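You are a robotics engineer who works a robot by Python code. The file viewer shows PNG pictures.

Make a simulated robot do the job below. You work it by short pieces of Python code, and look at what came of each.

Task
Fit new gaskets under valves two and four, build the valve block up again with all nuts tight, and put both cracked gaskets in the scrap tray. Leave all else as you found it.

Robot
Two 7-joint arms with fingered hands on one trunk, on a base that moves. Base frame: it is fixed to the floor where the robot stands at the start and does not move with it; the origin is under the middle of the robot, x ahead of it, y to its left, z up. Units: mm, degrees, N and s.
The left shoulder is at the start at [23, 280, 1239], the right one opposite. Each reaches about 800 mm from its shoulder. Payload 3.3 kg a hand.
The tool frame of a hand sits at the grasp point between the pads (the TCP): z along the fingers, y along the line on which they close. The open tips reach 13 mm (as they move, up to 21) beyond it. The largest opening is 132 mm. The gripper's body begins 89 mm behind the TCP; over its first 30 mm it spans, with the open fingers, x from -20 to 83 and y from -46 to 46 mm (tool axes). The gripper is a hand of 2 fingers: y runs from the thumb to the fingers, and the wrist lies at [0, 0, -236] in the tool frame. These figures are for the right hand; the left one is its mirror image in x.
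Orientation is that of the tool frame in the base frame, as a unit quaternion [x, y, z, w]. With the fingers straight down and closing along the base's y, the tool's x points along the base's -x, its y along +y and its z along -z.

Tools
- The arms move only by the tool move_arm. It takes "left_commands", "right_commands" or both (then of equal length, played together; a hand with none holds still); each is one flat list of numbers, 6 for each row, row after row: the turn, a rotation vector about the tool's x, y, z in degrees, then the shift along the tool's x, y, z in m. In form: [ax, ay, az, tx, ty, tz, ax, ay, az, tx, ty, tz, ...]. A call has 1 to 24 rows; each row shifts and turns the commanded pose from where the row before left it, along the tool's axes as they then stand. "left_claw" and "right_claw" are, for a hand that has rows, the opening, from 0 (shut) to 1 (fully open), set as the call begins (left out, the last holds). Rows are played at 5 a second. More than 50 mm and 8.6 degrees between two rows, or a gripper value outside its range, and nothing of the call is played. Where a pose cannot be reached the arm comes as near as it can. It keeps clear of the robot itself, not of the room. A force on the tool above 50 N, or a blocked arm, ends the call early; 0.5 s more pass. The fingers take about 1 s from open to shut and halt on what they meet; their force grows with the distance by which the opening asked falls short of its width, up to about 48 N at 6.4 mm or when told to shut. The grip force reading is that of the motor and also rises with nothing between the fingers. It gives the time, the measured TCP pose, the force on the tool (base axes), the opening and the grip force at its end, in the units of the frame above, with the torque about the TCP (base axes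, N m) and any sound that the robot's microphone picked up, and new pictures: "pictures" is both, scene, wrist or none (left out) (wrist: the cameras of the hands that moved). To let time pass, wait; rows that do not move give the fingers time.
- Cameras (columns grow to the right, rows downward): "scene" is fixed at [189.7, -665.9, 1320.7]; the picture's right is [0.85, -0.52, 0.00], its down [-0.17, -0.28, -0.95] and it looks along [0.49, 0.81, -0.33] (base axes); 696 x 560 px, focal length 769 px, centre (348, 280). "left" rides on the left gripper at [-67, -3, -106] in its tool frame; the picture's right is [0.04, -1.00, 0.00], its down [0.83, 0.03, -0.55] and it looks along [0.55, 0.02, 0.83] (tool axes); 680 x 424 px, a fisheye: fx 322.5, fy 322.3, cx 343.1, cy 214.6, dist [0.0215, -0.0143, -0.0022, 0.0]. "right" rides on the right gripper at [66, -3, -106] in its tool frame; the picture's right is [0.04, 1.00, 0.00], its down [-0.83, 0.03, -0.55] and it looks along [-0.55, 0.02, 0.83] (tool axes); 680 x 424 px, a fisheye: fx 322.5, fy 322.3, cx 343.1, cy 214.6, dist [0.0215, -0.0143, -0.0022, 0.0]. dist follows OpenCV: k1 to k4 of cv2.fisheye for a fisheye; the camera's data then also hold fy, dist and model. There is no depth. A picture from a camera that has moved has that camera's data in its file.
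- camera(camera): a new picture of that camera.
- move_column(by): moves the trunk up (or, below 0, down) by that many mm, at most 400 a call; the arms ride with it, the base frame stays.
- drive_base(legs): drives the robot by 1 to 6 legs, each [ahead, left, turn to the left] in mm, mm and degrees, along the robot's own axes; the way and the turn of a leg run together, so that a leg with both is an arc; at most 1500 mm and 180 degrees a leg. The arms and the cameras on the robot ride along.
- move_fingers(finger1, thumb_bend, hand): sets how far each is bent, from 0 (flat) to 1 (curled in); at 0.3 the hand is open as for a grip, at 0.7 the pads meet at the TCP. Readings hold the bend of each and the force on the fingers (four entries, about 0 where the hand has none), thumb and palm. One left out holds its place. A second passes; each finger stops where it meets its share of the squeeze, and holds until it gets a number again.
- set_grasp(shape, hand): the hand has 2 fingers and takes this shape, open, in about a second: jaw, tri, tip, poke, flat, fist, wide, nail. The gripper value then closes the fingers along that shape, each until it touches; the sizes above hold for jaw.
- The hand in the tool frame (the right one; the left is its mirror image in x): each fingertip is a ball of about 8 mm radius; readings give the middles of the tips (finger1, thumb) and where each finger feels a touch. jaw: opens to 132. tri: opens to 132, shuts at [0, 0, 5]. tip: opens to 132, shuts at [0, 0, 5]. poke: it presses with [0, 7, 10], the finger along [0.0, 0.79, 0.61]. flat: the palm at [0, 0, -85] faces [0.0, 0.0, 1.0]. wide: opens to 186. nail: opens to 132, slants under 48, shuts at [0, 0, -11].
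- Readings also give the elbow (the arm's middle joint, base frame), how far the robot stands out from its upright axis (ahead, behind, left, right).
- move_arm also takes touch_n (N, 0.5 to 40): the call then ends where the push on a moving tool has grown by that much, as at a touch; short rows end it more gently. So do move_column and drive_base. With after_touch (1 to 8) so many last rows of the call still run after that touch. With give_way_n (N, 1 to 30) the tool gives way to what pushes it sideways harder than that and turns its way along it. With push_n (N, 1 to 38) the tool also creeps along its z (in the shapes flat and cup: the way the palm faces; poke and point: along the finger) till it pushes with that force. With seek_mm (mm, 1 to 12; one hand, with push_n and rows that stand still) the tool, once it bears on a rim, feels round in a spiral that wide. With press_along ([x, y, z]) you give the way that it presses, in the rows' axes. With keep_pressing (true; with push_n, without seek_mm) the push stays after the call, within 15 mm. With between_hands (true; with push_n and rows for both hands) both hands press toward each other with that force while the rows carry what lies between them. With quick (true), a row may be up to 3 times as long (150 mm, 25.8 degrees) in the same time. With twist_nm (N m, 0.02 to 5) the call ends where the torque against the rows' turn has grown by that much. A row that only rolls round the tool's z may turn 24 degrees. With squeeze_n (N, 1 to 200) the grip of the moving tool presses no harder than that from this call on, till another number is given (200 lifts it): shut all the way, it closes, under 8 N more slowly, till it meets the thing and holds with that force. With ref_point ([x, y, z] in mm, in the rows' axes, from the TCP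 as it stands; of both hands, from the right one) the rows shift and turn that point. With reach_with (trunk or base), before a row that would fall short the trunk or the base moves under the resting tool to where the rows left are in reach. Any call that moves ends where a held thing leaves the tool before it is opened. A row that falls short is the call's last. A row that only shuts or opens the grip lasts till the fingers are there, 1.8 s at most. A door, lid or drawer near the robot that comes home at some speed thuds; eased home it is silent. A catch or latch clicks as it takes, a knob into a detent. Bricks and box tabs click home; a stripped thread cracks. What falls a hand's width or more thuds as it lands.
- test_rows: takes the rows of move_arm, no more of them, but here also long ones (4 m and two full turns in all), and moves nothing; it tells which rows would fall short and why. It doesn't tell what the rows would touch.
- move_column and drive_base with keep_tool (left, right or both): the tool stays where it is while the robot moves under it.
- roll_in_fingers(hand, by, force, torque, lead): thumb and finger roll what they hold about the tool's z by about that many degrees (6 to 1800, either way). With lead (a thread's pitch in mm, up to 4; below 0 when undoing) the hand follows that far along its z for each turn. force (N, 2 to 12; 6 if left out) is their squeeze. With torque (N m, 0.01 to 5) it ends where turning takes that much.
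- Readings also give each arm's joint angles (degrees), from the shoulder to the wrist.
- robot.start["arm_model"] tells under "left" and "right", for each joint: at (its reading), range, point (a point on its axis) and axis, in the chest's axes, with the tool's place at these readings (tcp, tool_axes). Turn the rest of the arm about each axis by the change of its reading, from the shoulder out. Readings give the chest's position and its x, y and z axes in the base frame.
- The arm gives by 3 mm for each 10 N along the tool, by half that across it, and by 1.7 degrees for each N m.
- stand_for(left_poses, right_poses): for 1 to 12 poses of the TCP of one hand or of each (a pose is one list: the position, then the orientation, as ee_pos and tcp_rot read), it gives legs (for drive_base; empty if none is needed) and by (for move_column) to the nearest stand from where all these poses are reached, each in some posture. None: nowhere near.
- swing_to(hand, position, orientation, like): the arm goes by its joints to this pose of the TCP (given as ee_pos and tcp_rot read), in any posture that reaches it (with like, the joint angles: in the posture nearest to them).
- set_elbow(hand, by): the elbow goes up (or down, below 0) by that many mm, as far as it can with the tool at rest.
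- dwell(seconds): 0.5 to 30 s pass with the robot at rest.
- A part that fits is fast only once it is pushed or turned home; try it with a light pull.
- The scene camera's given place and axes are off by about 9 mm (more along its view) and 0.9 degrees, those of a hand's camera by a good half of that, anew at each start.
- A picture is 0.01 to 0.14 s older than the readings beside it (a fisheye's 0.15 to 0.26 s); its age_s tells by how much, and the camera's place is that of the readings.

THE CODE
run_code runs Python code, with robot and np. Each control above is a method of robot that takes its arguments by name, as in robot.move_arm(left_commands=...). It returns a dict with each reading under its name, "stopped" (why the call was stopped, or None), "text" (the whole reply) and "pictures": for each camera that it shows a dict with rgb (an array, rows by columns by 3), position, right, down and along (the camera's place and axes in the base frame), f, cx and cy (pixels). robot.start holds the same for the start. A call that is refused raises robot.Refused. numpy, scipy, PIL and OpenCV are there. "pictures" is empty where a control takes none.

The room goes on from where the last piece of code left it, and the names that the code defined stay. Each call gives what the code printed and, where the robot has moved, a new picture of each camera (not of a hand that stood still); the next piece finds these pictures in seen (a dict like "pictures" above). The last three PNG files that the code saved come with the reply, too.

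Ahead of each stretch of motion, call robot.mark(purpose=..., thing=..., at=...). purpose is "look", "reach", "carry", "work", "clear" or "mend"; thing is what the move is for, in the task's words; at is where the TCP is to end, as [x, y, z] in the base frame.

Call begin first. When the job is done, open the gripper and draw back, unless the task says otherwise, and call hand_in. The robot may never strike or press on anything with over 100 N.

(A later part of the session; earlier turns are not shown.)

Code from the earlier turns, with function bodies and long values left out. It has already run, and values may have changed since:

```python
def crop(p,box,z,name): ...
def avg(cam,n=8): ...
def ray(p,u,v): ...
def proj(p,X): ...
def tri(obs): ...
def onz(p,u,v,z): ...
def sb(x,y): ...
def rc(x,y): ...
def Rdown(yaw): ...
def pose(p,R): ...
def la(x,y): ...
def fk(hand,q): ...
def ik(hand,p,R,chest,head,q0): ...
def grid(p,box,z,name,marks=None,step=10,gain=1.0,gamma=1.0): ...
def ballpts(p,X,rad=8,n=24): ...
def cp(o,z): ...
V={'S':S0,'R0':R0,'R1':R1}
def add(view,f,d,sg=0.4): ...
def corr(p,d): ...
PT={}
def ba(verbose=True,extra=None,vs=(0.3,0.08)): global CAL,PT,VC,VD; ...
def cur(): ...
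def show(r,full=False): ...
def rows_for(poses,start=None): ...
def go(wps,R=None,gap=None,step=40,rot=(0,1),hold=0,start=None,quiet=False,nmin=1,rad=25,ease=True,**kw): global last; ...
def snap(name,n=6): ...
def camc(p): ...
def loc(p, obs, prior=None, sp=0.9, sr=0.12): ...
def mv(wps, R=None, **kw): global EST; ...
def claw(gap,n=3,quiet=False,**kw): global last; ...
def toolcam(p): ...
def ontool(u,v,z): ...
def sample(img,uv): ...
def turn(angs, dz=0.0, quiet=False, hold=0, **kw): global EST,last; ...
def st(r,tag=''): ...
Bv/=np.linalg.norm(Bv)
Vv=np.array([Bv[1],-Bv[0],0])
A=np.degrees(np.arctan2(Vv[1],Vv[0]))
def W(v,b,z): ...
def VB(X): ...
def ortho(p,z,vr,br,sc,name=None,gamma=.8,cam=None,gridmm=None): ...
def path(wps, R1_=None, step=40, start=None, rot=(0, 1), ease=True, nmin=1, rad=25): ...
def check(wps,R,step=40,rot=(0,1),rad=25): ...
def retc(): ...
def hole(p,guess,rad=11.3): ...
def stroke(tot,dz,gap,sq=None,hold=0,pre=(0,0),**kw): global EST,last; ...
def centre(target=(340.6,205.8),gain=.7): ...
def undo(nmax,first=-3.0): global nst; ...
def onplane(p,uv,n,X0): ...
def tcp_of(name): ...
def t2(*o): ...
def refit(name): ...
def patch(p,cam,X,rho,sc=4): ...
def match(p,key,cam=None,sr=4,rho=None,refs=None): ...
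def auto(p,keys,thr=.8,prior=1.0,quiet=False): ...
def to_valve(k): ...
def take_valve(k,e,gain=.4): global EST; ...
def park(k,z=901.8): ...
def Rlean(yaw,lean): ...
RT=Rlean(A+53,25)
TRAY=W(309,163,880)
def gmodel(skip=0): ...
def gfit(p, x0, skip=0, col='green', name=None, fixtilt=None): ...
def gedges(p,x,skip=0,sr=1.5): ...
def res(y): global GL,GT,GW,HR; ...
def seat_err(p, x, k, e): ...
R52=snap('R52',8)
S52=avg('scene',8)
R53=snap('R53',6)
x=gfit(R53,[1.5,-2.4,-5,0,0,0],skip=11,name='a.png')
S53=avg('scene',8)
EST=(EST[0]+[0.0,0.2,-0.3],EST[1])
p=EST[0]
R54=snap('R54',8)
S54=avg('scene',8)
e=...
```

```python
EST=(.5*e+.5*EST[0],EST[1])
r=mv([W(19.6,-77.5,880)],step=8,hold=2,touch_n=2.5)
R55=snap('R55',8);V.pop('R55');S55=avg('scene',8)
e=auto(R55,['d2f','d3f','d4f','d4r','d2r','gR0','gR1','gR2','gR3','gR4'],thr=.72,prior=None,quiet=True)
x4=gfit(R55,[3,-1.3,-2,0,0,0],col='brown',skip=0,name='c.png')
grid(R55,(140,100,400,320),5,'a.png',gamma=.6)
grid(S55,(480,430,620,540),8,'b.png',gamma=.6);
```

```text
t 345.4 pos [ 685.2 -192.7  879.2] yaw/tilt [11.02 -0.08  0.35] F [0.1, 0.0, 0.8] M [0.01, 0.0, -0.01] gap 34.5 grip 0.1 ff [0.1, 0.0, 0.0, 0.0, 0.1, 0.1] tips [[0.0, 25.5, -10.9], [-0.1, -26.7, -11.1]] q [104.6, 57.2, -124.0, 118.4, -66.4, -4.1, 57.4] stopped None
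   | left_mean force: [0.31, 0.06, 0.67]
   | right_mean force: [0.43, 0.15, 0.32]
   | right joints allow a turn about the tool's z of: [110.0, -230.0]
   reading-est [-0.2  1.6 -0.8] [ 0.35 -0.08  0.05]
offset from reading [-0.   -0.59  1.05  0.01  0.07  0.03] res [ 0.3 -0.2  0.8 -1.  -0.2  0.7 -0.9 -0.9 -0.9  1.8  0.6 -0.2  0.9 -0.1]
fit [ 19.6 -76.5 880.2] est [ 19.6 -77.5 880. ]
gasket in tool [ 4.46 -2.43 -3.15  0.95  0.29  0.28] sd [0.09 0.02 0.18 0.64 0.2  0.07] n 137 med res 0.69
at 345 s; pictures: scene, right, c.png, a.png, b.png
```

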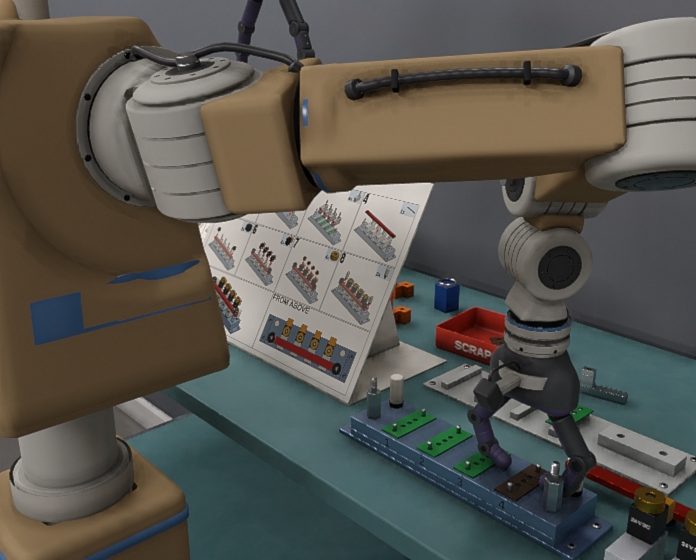

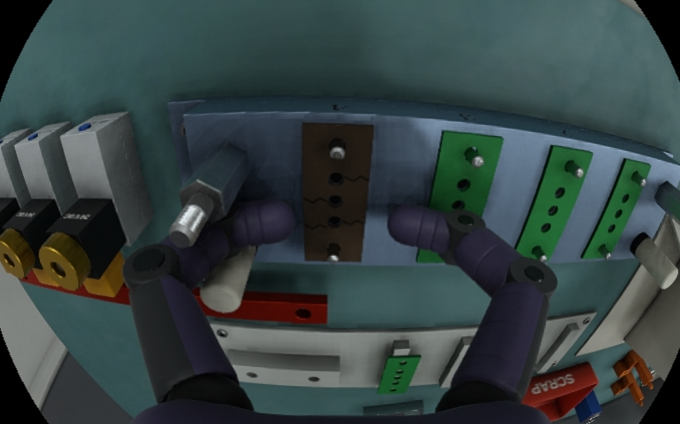

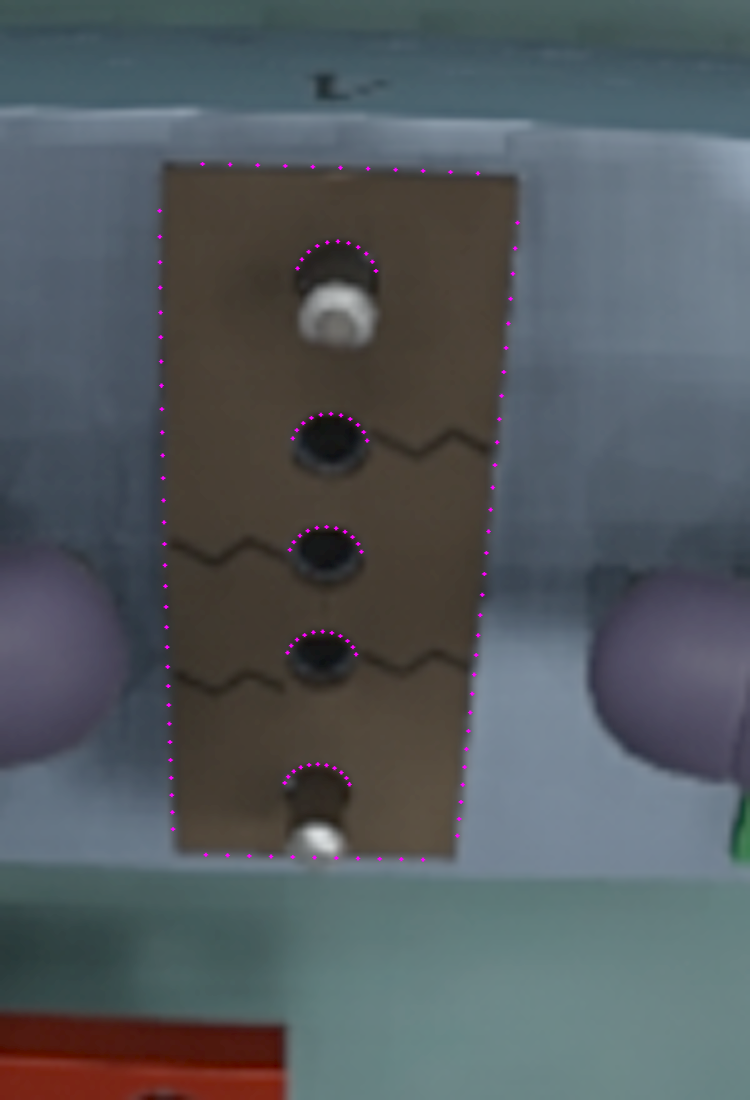

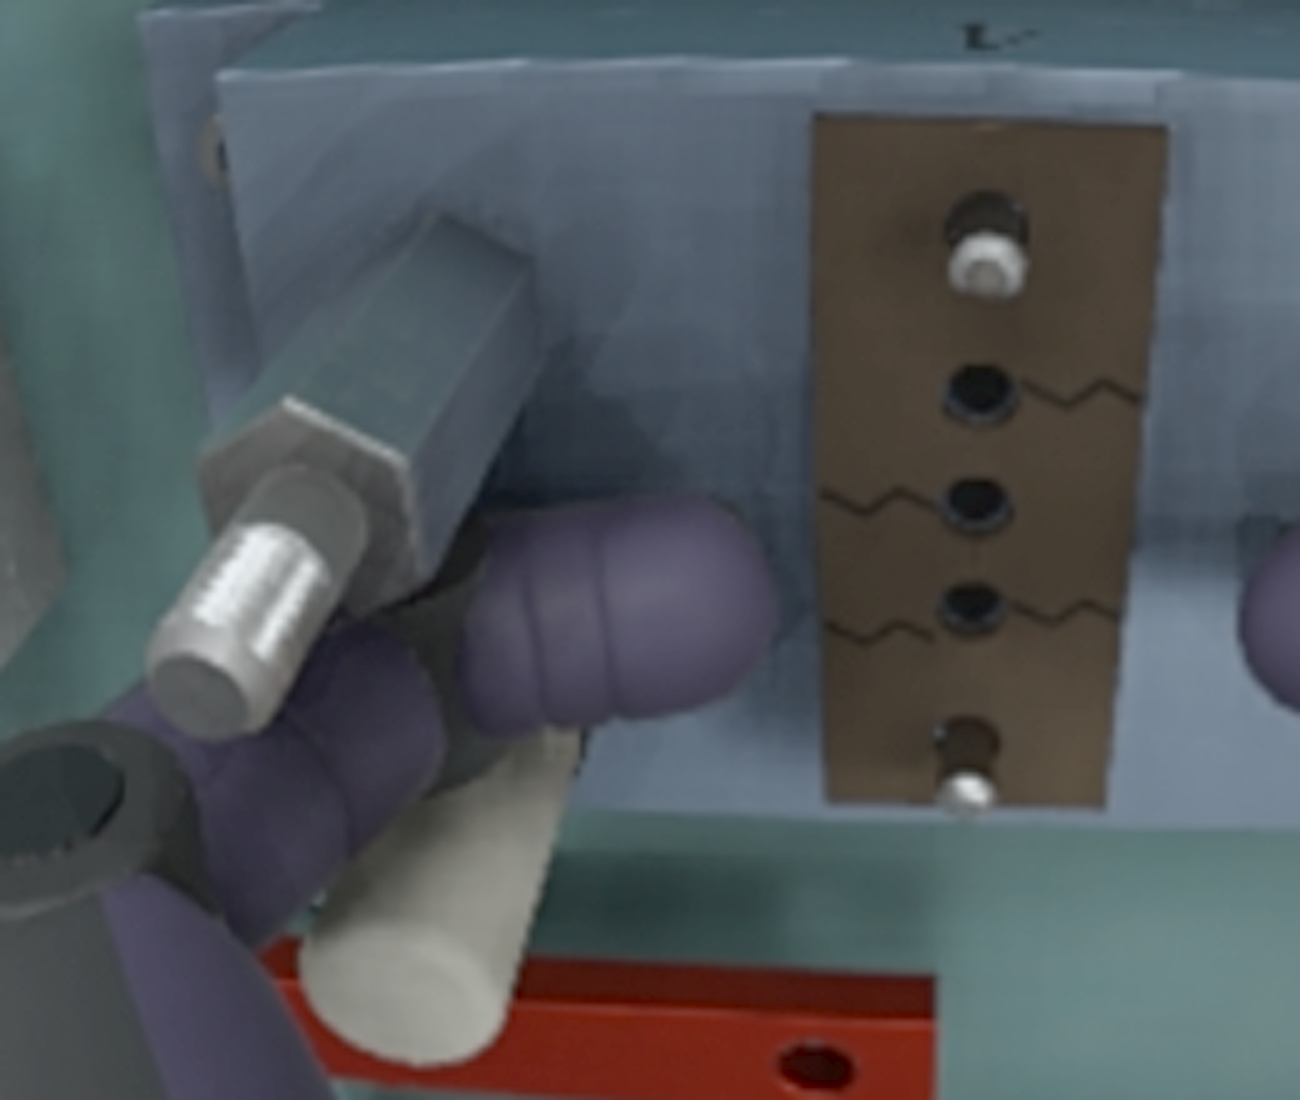

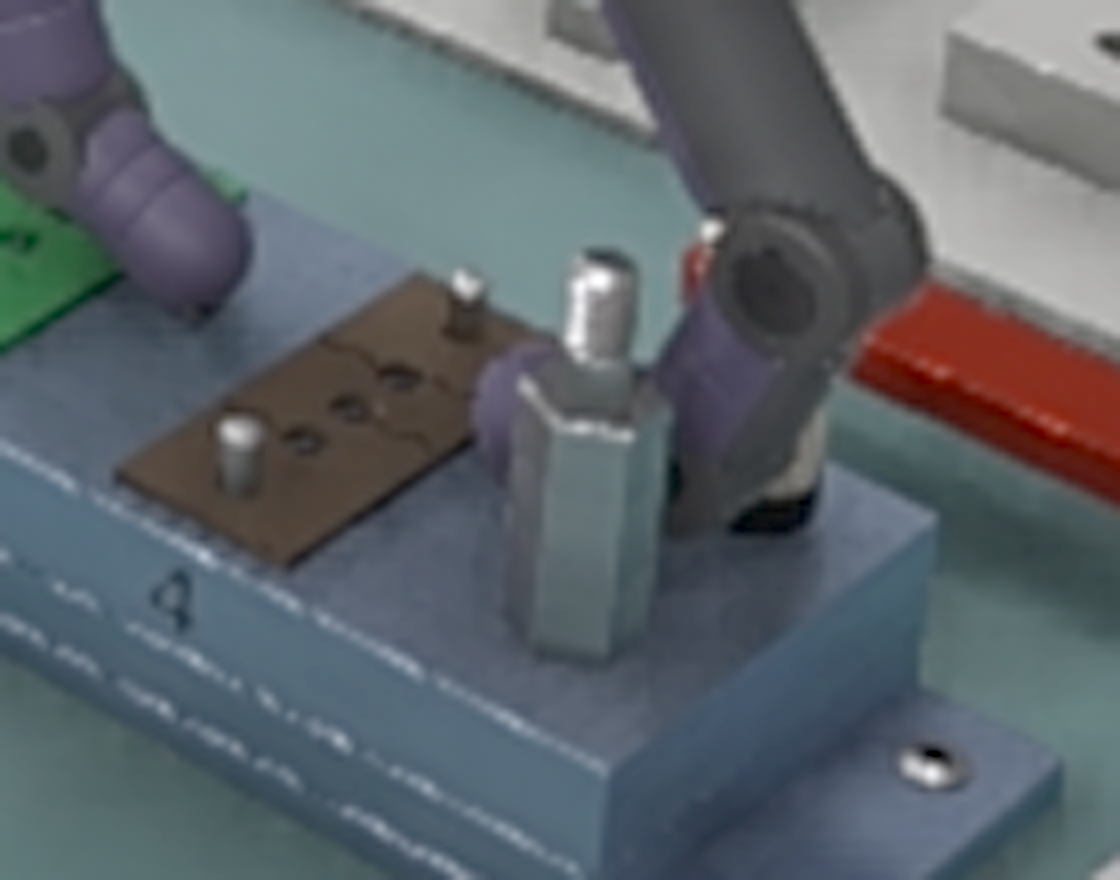

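```python
mv([EST[0]-0.8*Bv-[0,0,2.3]],step=3,quiet=True)
last=robot.move_arm(right_commands=[0.]*6*4,push_n=3);show(last)
last=robot.move_arm(right_commands=[0.]*6*7,right_claw=0,squeeze_n=7,push_n=3);show(last)
R56=snap('R56',6);V.pop('R56')
x4=gfit(R56,[4,-1.5,-6,0,0,0],col='brown',skip=14,name='c.png')
e=auto(R56,['d2f','d3f','d4f','d4r','d2r','gR0','gR1','gR2','gR3','gR4'],thr=.72,prior=None,quiet=True)
```

```text
t 347.3 pos [ 686.7 -195.3  877.4] yaw/tilt [11.02 -0.08  0.35] F [-0.4, 0.1, 3.7] M [-0.01, -0.03, 0.04] gap 35.0 grip 0.1 ff [1.1, 0.1, 0.0, 0.0, 2.0, 0.0] tips [[0.0, 25.5, -10.9], [-0.3, -26.1, -12.1]] q [104.1, 57.4, -124.1, 118.0, -66.0, -4.4, 56.8] stopped None
   | left_mean force: [-0.2, -0.18, -0.2]
   | right_mean force: [-0.31, -0.21, 2.49]
   | right_touch: [[2.1, 21.4, -2.1], [1.2, -25.1, -3.5]]
   | right joints allow a turn about the tool's z of: [110.0, -230.0]
t 349.0 pos [ 685.9 -193.9  876.8] yaw/tilt [11.02 -0.08  0.35] F [-2.4, 0.9, 6.0] M [-0.01, -0.01, 0.03] gap 19.9 grip 5.0 ff [6.7, 0.0, 0.0, 0.0, 6.2, 0.1] tips [[0.6, 16.0, -11.1], [-0.8, -21.4, -12.0]] q [104.0, 57.4, -124.1, 117.9, -65.9, -4.4, 56.7] stopped None
   | left_mean force: [0.12, 0.09, -0.2]
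   | right_mean force: [-0.34, 0.92, 2.51]
   | right_touch: [[0.4, 10.9, -5.1], [-0.9, -16.2, -5.3]]
   | right joints allow a turn about the tool's z of: [110.0, -230.0]
gasket in tool [ 4.24 -1.99 -6.32  0.42  0.34  0.33] sd [0.1  0.02 0.19 0.51 0.19 0.06] n 108 med res 0.67
offset from reading [-1.02 -0.32  0.39  0.03  0.13 -0.02] res [ 0.3  0.8  0.2 -0.7 -0.1  0.4 -1.2 -0.9 -0.2  0.4  0.7  0.1  0.9 -0.3  0.2  0.2]
fit [ 19.1 -77.4 877.2] est [ 19.6 -78.3 877.7]
at 349 s; pictures: scene, right, c.png
```

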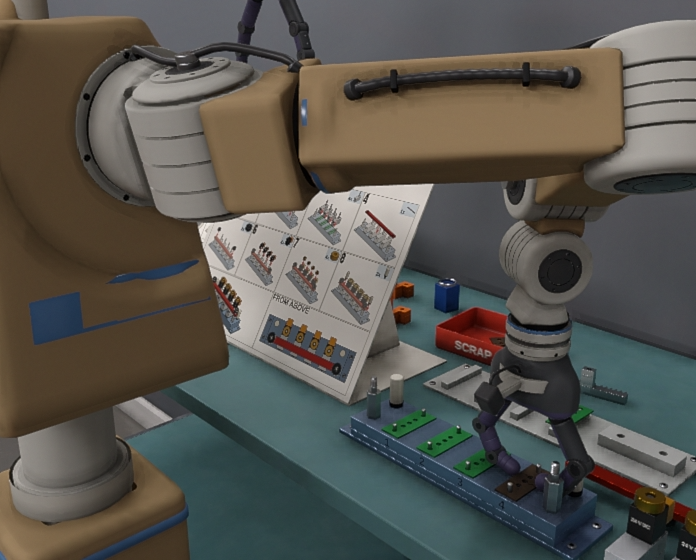

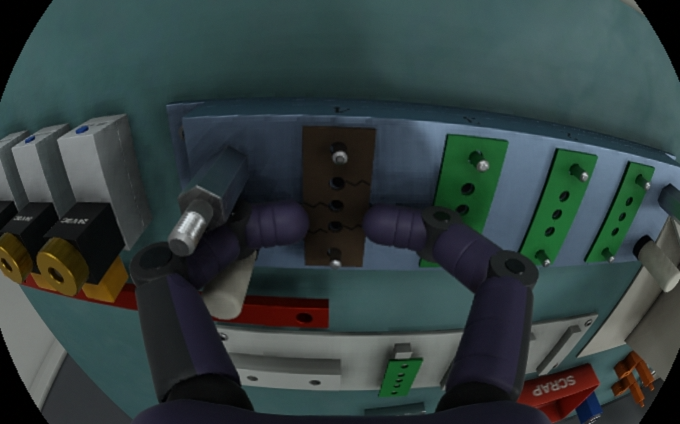

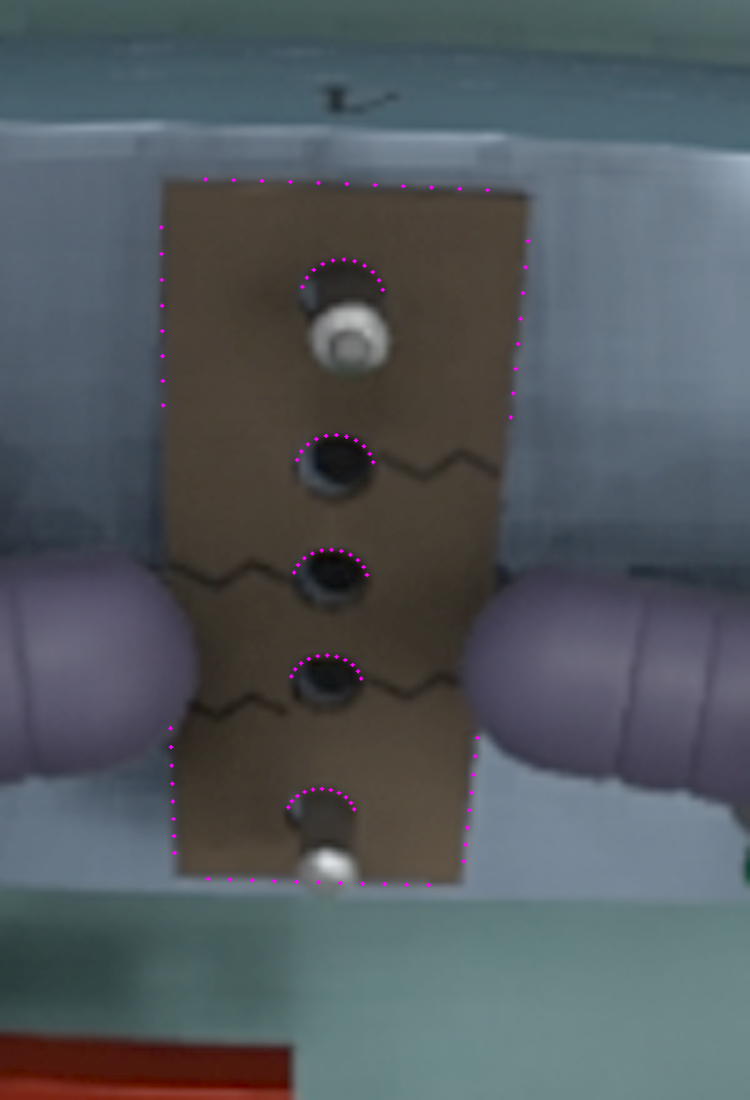

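```python
robot.mark(purpose="carry",thing="cracked gasket of valve four",at=list(map(float,TRAY)))
EST=(np.r_[EST[0][:2],876.0],EST[1])
mv([EST[0]+[0,0,4.5]],step=1.5,ease=False,hold=3)
R57=snap('R57',6);V.pop('R57')
x4=gfit(R57,x4,col='brown',skip=14,name='c.png')
S57=avg('scene',8);grid(S57,(480,440,590,520),10,'b.png',gamma=.6);
```

```text
t 350.5 pos [ 685.7 -194.2  879.5] yaw/tilt [11.02 -0.08  0.35] F [-0.2, 1.7, -1.2] M [0.0, 0.01, 0.03] gap 17.7 grip 7.3 ff [6.8, 0.0, 0.0, 0.1, 5.3, 0.0] tips [[0.8, 15.4, -10.0], [-0.1, -19.9, -10.2]] q [104.3, 57.5, -123.9, 118.1, -66.3, -4.2, 56.9] stopped None
   | left_mean force: [0.11, 0.13, 0.23]
   | right_mean force: [-0.79, 1.4, -0.94]
   | right_touch: [[0.1, 10.8, -3.7], [0.0, -14.6, -2.8]]
   | right joints allow a turn about the tool's z of: [110.0, -230.0]
   reading-est [ 0.2  0.8 -1. ] [ 0.35 -0.08  0.05]
gasket in tool [ 4.28 -1.51 -4.59  1.24 -0.08  0.32] sd [0.1  0.02 0.2  0.6  0.2  0.06] n 103 med res 0.66
at 351 s; pictures: scene, c.png, b.png
```

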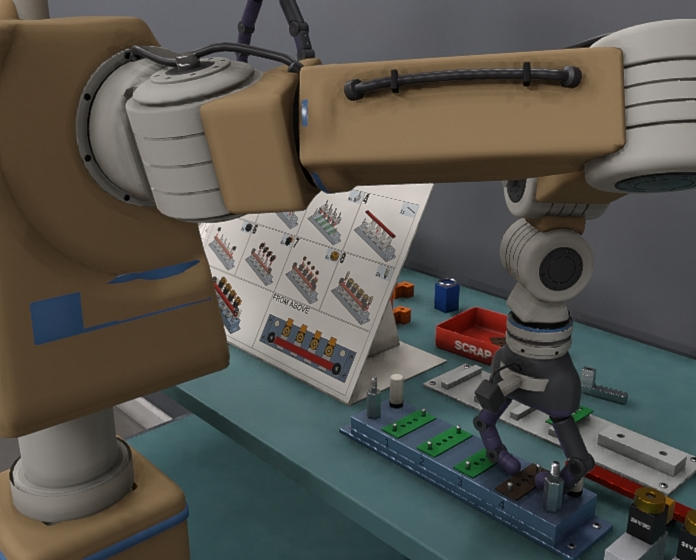

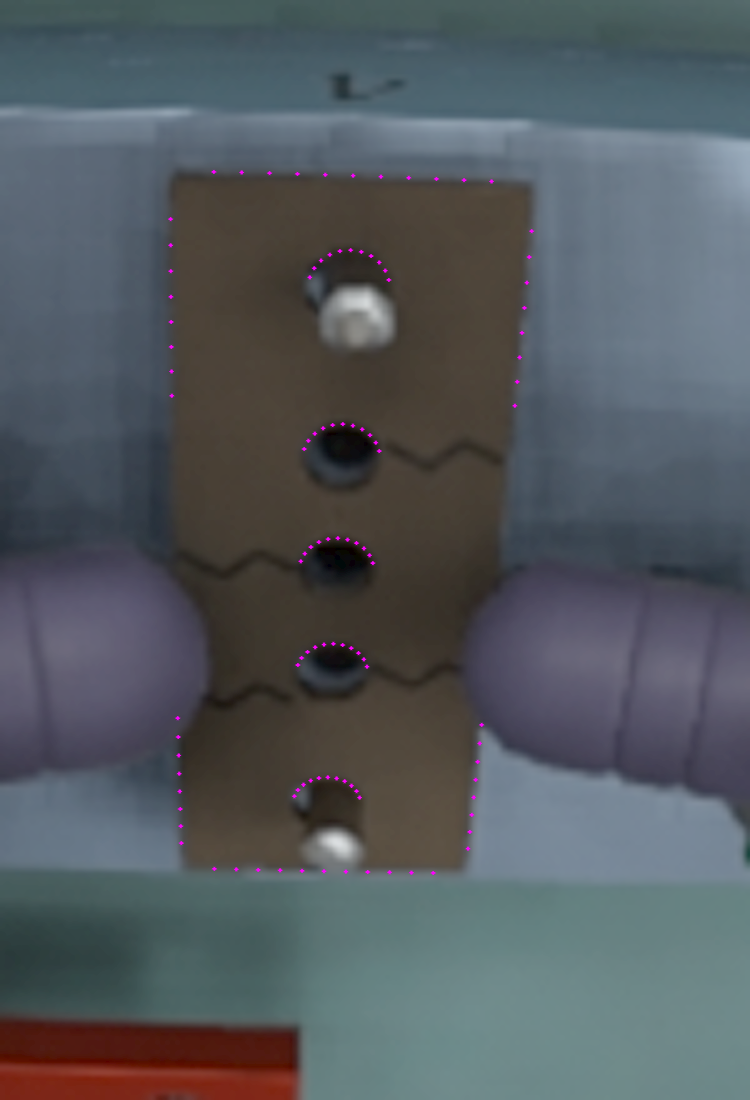

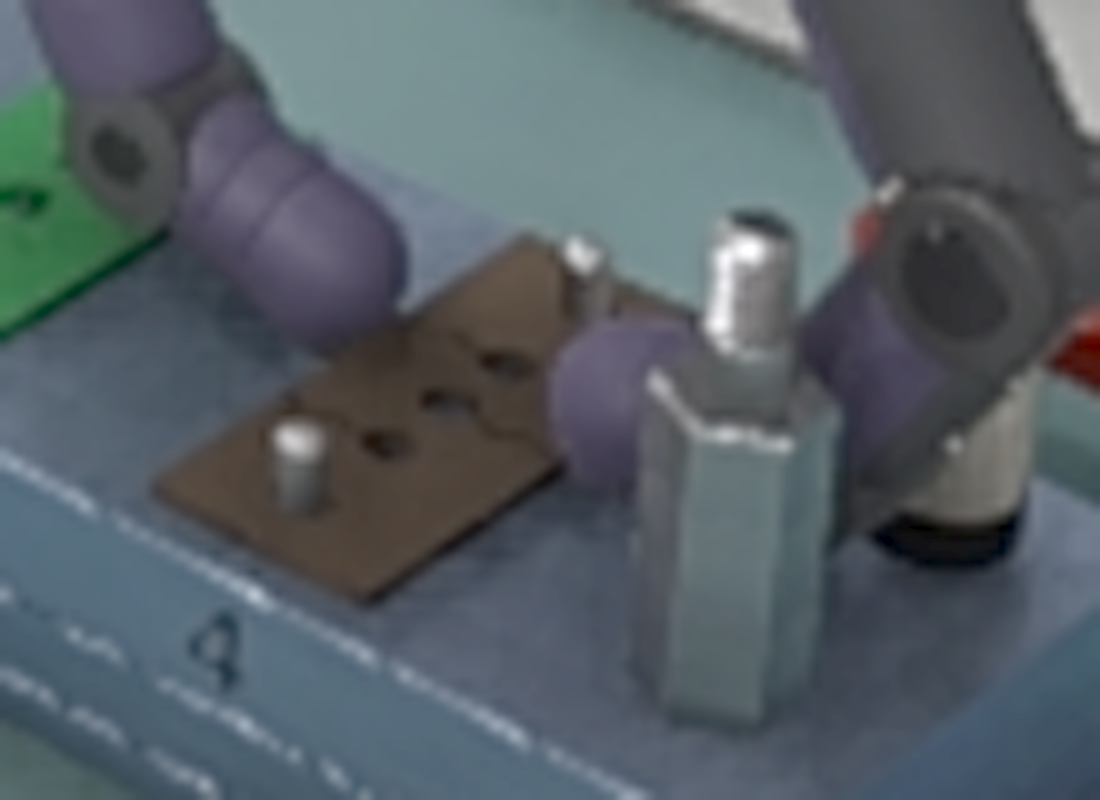

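```python
mv([EST[0]+0.9*Bv-0.2*Vv+[0,0,0.3]],step=1.5,ease=False,hold=4)
R58=snap('R58',6);V.pop('R58')
x4=gfit(R58,x4,col='brown',skip=14,name='c.png')
```

```text
t 351.6 pos [ 685.3 -193.2  880.8] yaw/tilt [11.02 -0.08  0.35] F [0.6, 0.2, 0.2] M [0.02, 0.03, -0.03] gap 17.7 grip 7.1 ff [6.7, 0.0, 0.0, 0.1, 6.5, 0.0] tips [[0.8, 15.4, -10.0], [-0.1, -19.9, -10.2]] q [104.5, 57.5, -123.8, 118.4, -66.6, -4.1, 57.2] stopped None
   | left_mean force: [0.16, 0.14, 0.16]
   | right_mean force: [-0.15, 0.2, -0.25]
   | right_touch: [[0.0, 10.6, -3.4], [0.0, -14.7, -2.4]]
   | right joints allow a turn about the tool's z of: [110.0, -230.0]
   reading-est [0.1 1.  0. ] [ 0.35 -0.08  0.05]
gasket in tool [ 4.37 -1.71 -5.    0.75  0.12  0.23] sd [0.1  0.02 0.21 0.61 0.22 0.07] n 108 med res 0.84
at 352 s; pictures: scene, c.png
```

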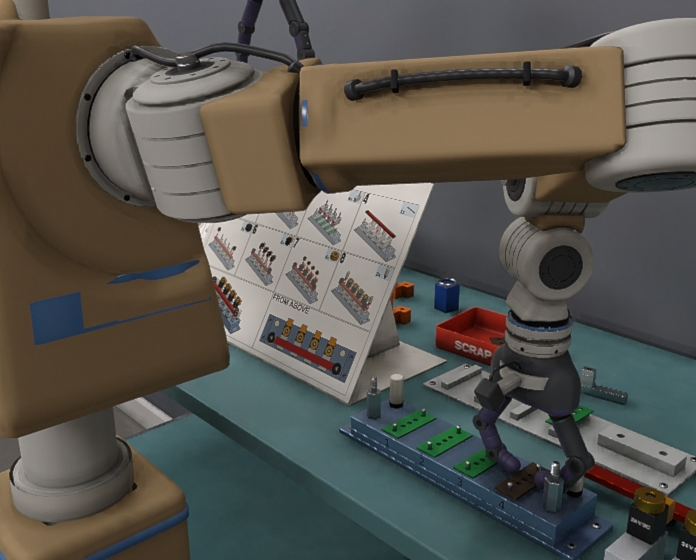

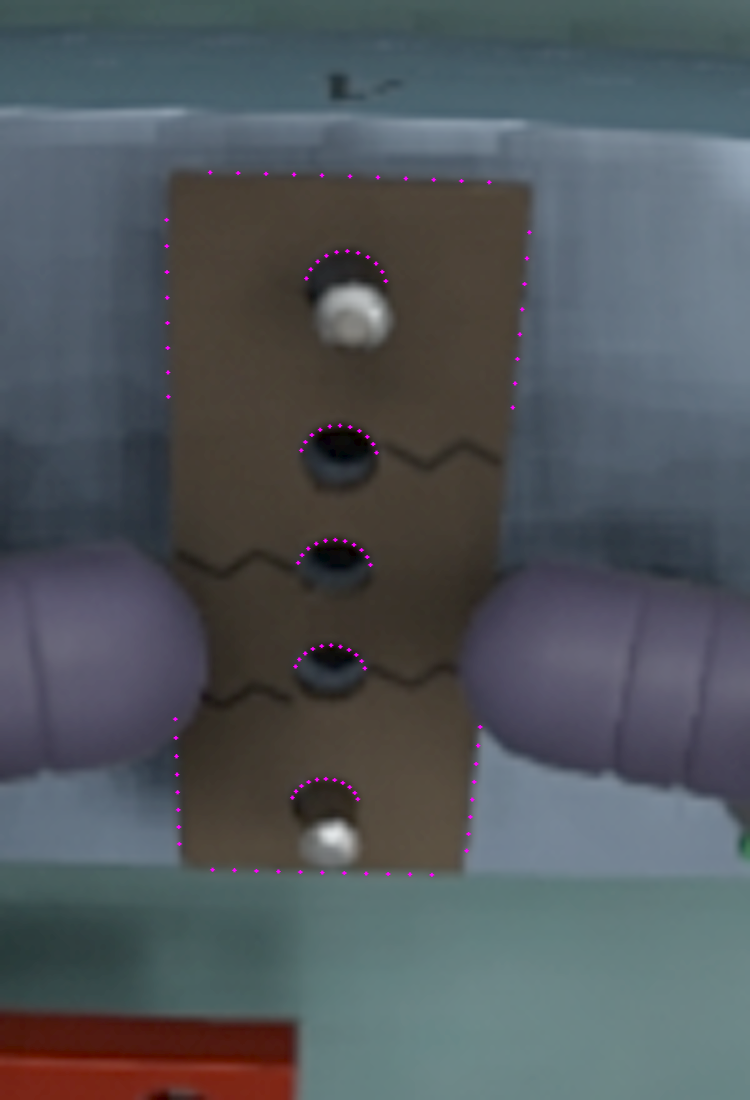

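```python
sh=np.zeros(3)
for i in range(3):
    r=mv([EST[0]+sh+[0,0,3.2]],step=1.6,ease=False,hold=3,quiet=True);F=np.array(r['right_mean force']);print(F,r['right_finger_gap'],r.get('right_touch'),r['stopped'])
    R59=snap('R59',3);V.pop('R59');x4=gfit(R59,x4,col='brown',skip=14,name='c.png')
    if r['stopped'] or abs(x4[4])>6 or x4[2]>-3.2: break
    sh=np.r_[F[:2]/2.2,0] if np.hypot(*F[:2])>.6 else np.zeros(3)
S59=avg('scene',8);grid(S59,(480,440,590,520),10,'b.png',gamma=.6);
```

```text
[ 0.25 -0.13 -0.11] 17.7 [[0.1, 10.7, -2.7], [-0.3, -15.4, -3.0]] None
gasket in tool [ 4.51 -1.72 -5.26  1.66  0.53  0.26] sd [0.1  0.03 0.19 0.61 0.19 0.07] n 102 med res 0.68
[0.26 0.18 0.12] 17.6 [[-0.2, 11.4, -3.4], [0.9, -15.4, -2.8]] None
gasket in tool [ 4.57 -1.6  -5.2   1.91  0.18  0.25] sd [0.1  0.02 0.19 0.58 0.19 0.07] n 109 med res 0.68
[0.01 0.09 0.01] 17.6 [[0.2, 10.8, -2.7], [0.2, -15.8, -2.9]] None
gasket in tool [ 4.51 -1.67 -4.98  1.95 -0.08  0.27] sd [0.11 0.03 0.22 0.77 0.23 0.07] n 102 med res 0.86
at 356 s; pictures: scene, right, c.png, b.png
```

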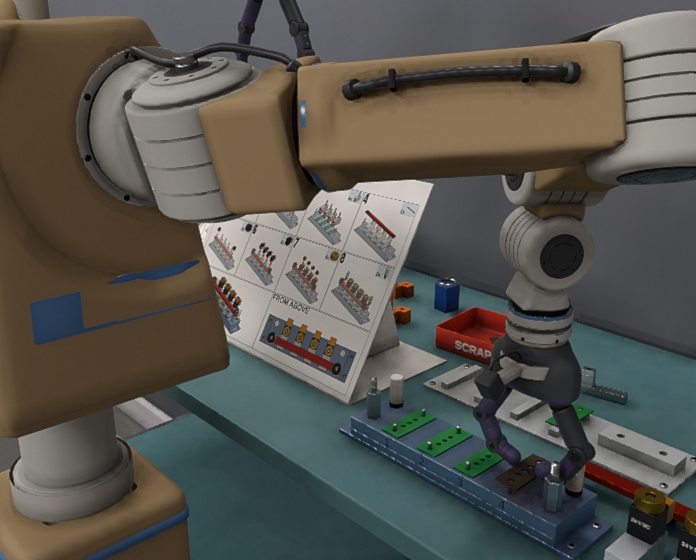

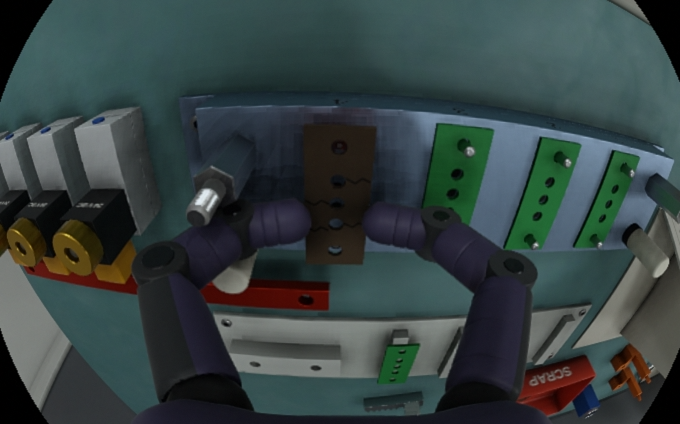

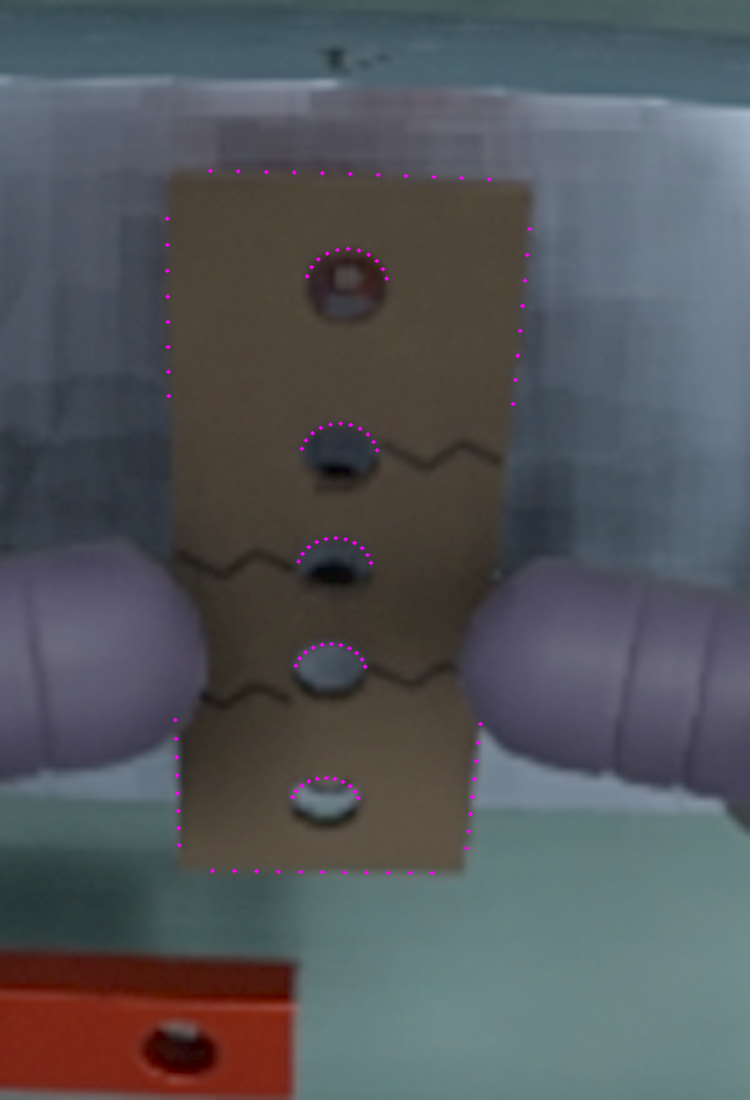

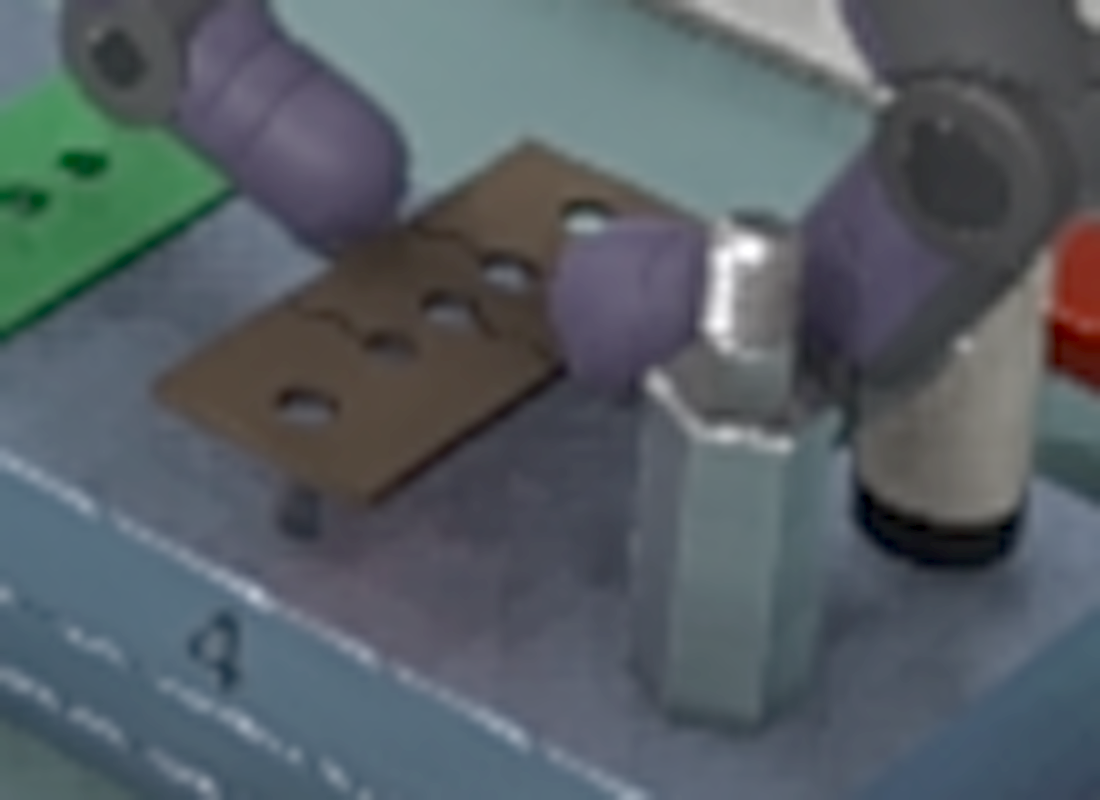

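```python
p=EST[0]
mv([np.r_[p[:2],925]],step=10,quiet=True,ease=False)
TR2=W(312,166,878)
wps=[np.r_[p[:2],948],W(235,80,950),W(307,160,930),TR2]
if last['stopped'] is None and last['right_finger_gap']>14 and check(wps,RT,30,(0.08,0.75)):
    mv(wps,RT,step=30,rot=(0.08,0.75),hold=1)
```

```text
every row is in reach
t 361.3 pos [928.2 101.  879. ] yaw/tilt [ 65.92 -10.88  23.  ] F [-0.2, 0.3, -0.8] M [0.02, -0.02, 0.0] gap 17.6 grip 7.0 ff [6.3, 0.1, 0.0, 0.0, 6.5, 0.0] tips [[0.8, 15.4, -10.0], [-0.1, -19.9, -10.2]] q [87.1, 0.1, -126.5, 29.5, -37.1, 32.8, -1.4] stopped None
   | right_touch: [[-0.5, 11.0, -2.3], [-0.5, -14.4, -2.6]]
   | right joints allow a turn about the tool's z of: [180.0, -190.0]
   reading-est [2.1 0.6 1. ] [ 0.3  -0.1  -0.26]
at 361 s; pictures: scene, right
```

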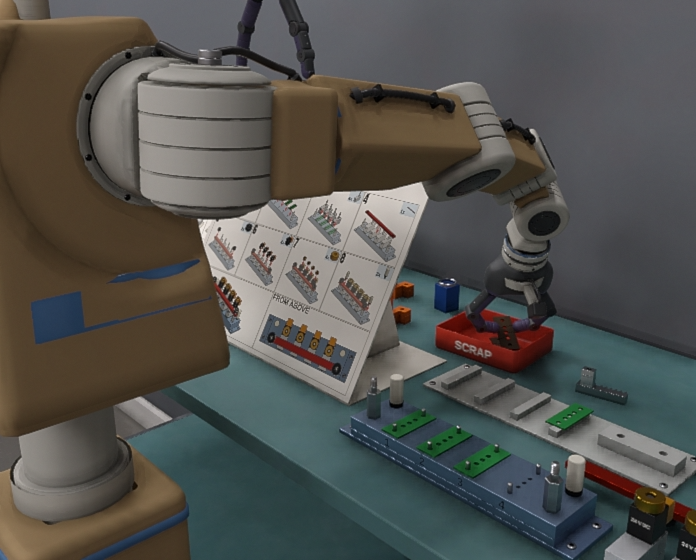

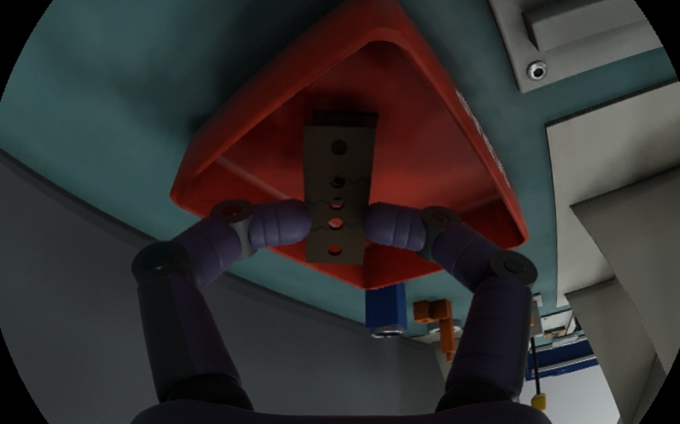

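```python
robot.mark(purpose="clear",thing="cracked gasket of valve four",at=list(map(float,TR2+[0,0,45])))
claw(37,n=2,quiet=True)
R60=avg('right',3)
gR=(PT['gR0']+PT['gR4']+PT['gR2'])/3;print(VB(gR),VB(PT['gR4'])-VB(PT['gR0']))
tg=gR+3.6*Vv+0.5*Bv
robot.mark(purpose="reach",thing="new gasket for valve four",at=[float(tg[0]),float(tg[1]),870.])
wps=[W(302,154,930),W(200,20,935),np.r_[tg[:2],925]]
if check(wps,Rdown(A),32,(0.15,0.9)):
    mv(wps,Rdown(A),step=32,rot=(0.15,0.9),quiet=True)
    last=robot.set_grasp(shape='jaw',hand='right')
    mv([np.r_[tg[:2],890]],gap=37,step=9,hold=3)
    R61=snap('R61');V.pop('R61')
    x=gfit(R61,[3.6,-.5,24,0,0,0],name='a.png')
grid(R60,(160,0,540,320),3,'b.png',gamma=.6);
```

```text
[190.53132339 -22.97751631 866.12754703] [48.1512089   0.14717295 -0.40599924]
every row is in reach
t 368.9 pos [ 846.8 -105.6  892.6] yaw/tilt [11.02 -0.32  0.26] F [0.0, 0.2, 0.0] M [0.0, 0.04, 0.01] gap 42.2 grip 4.6 ff [0.0, 0.0, 0.0, 0.0, 0.1, 0.1] tips [[0.1, 24.0, 4.7], [0.6, -33.0, 5.1]] q [97.4, 24.6, -119.4, 63.5, -67.7, 16.7, 40.2] stopped None
   | left_mean force: [-0.03, 0.2, 0.19]
   | right_mean force: [-0.19, -0.01, 0.23]
   | right joints allow a turn about the tool's z of: [140.0, -220.0]
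   reading-est [0.6 1.4 2.6] [ 0.26 -0.32  0.05]
gasket in tool [ 4.54 -1.59 24.18 -0.26  0.51  0.13] sd [0.09 0.02 0.22 0.95 0.25 0.07] n 137 med res 0.66
at 369 s; pictures: scene, right, a.png, b.png
```

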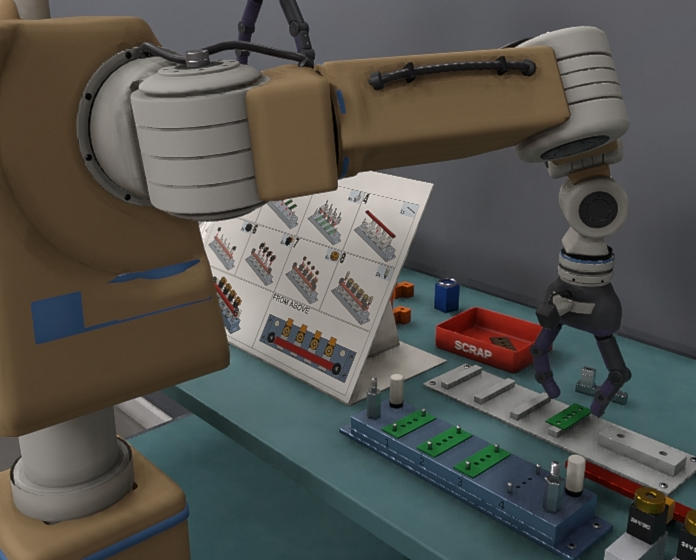

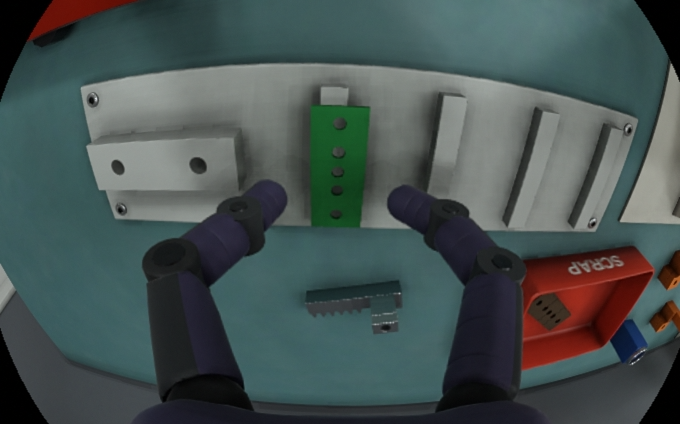

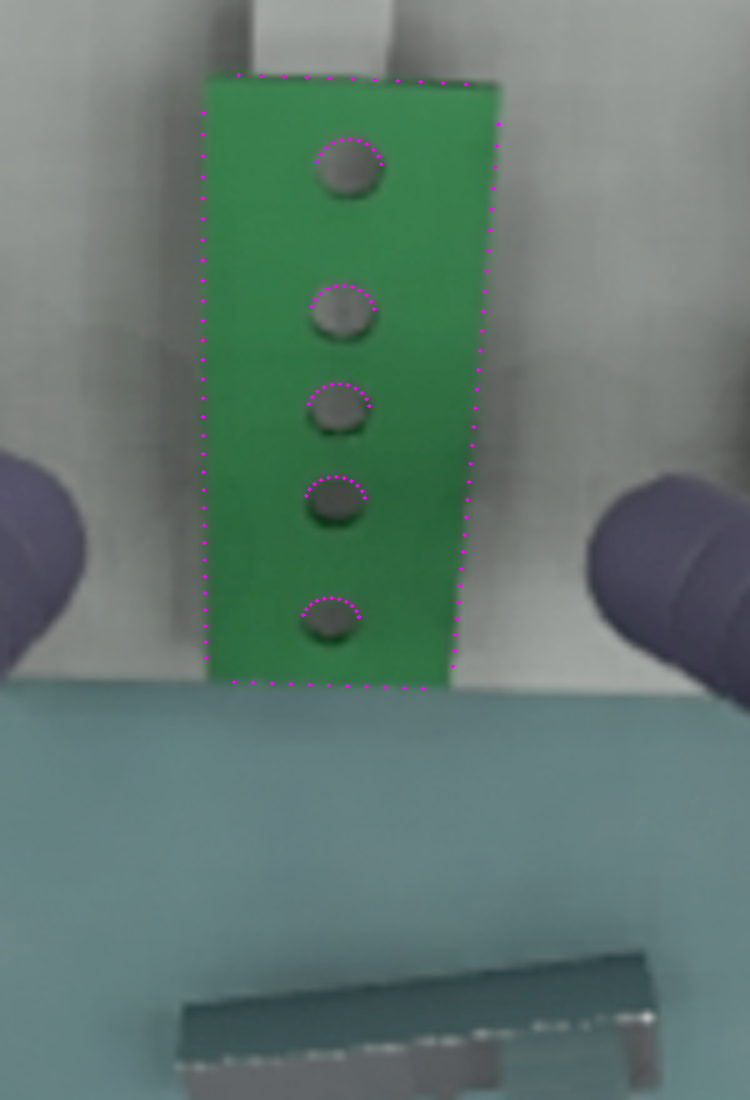

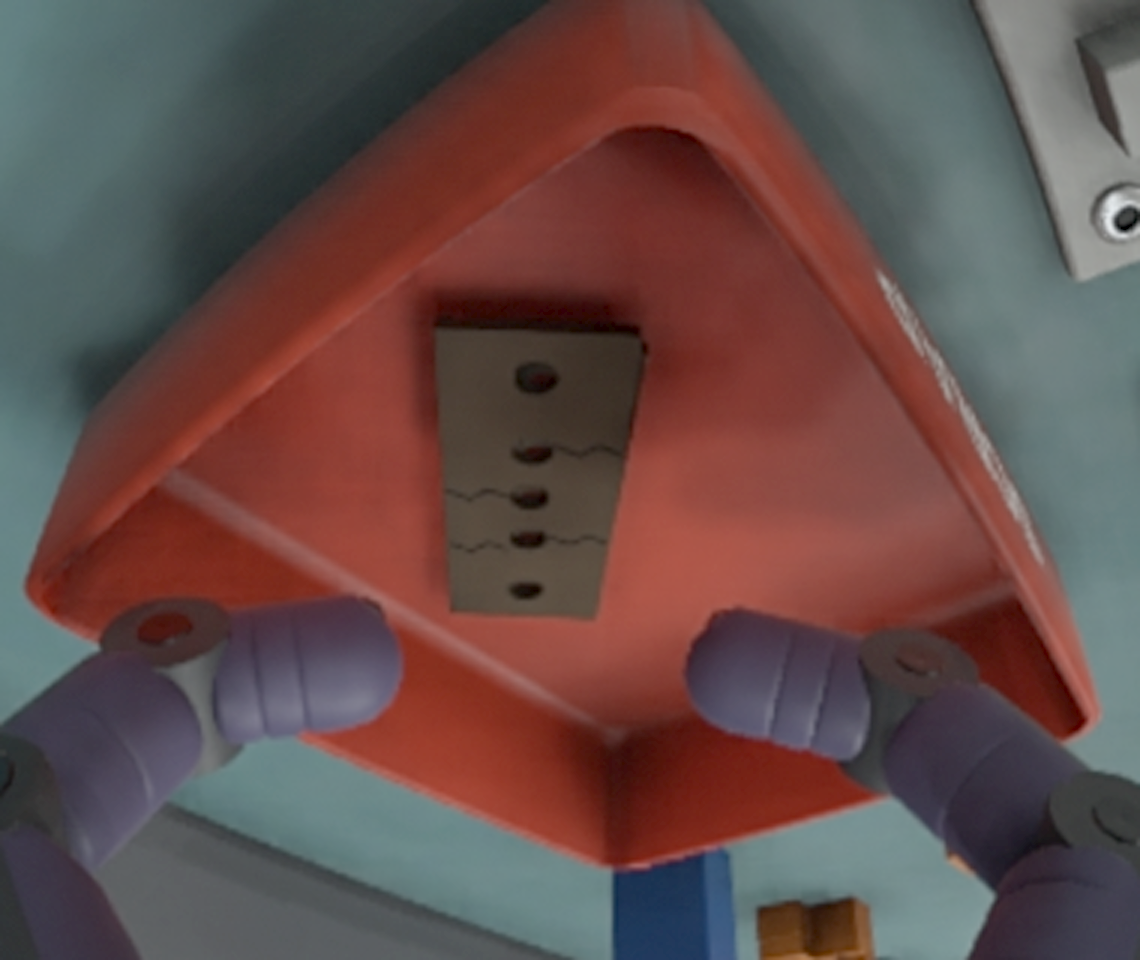

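```python
EST=(EST[0]+[0.3,0.8,0.8],EST[1])
mv([EST[0]+EST[1].apply([0.2,-0.7,20.4])],step=7,hold=3)
R62=snap('R62',4);V.pop('R62');x=gfit(R62,[4.4,-.8,3.8,0,0,0],name='a.png')
```

```text
t 370.4 pos [ 846.  -106.8  869.5] yaw/tilt [11.02 -0.32  0.26] F [-0.5, -0.4, -0.1] M [0.0, 0.01, 0.0] gap 37.4 grip 0.0 ff [0.1, 0.0, 0.0, 0.0, 0.0, 0.1] tips [[-0.3, 26.2, 4.5], [0.7, -28.0, 5.0]] q [94.6, 24.0, -119.8, 61.7, -65.6, 15.8, 39.7] stopped None
   | left_mean force: [0.12, -0.28, -0.19]
   | right_mean force: [-0.31, -0.14, -0.68]
   | right joints allow a turn about the tool's z of: [150.0, -220.0]
   reading-est [-0.5  0.2 -0.9] [ 0.26 -0.32  0.05]
gasket in tool [ 4.01 -0.69  3.11  0.11  0.48  0.19] sd [0.09 0.02 0.18 0.69 0.22 0.07] n 137 med res 0.71
at 370 s; pictures: scene, right, a.png
```

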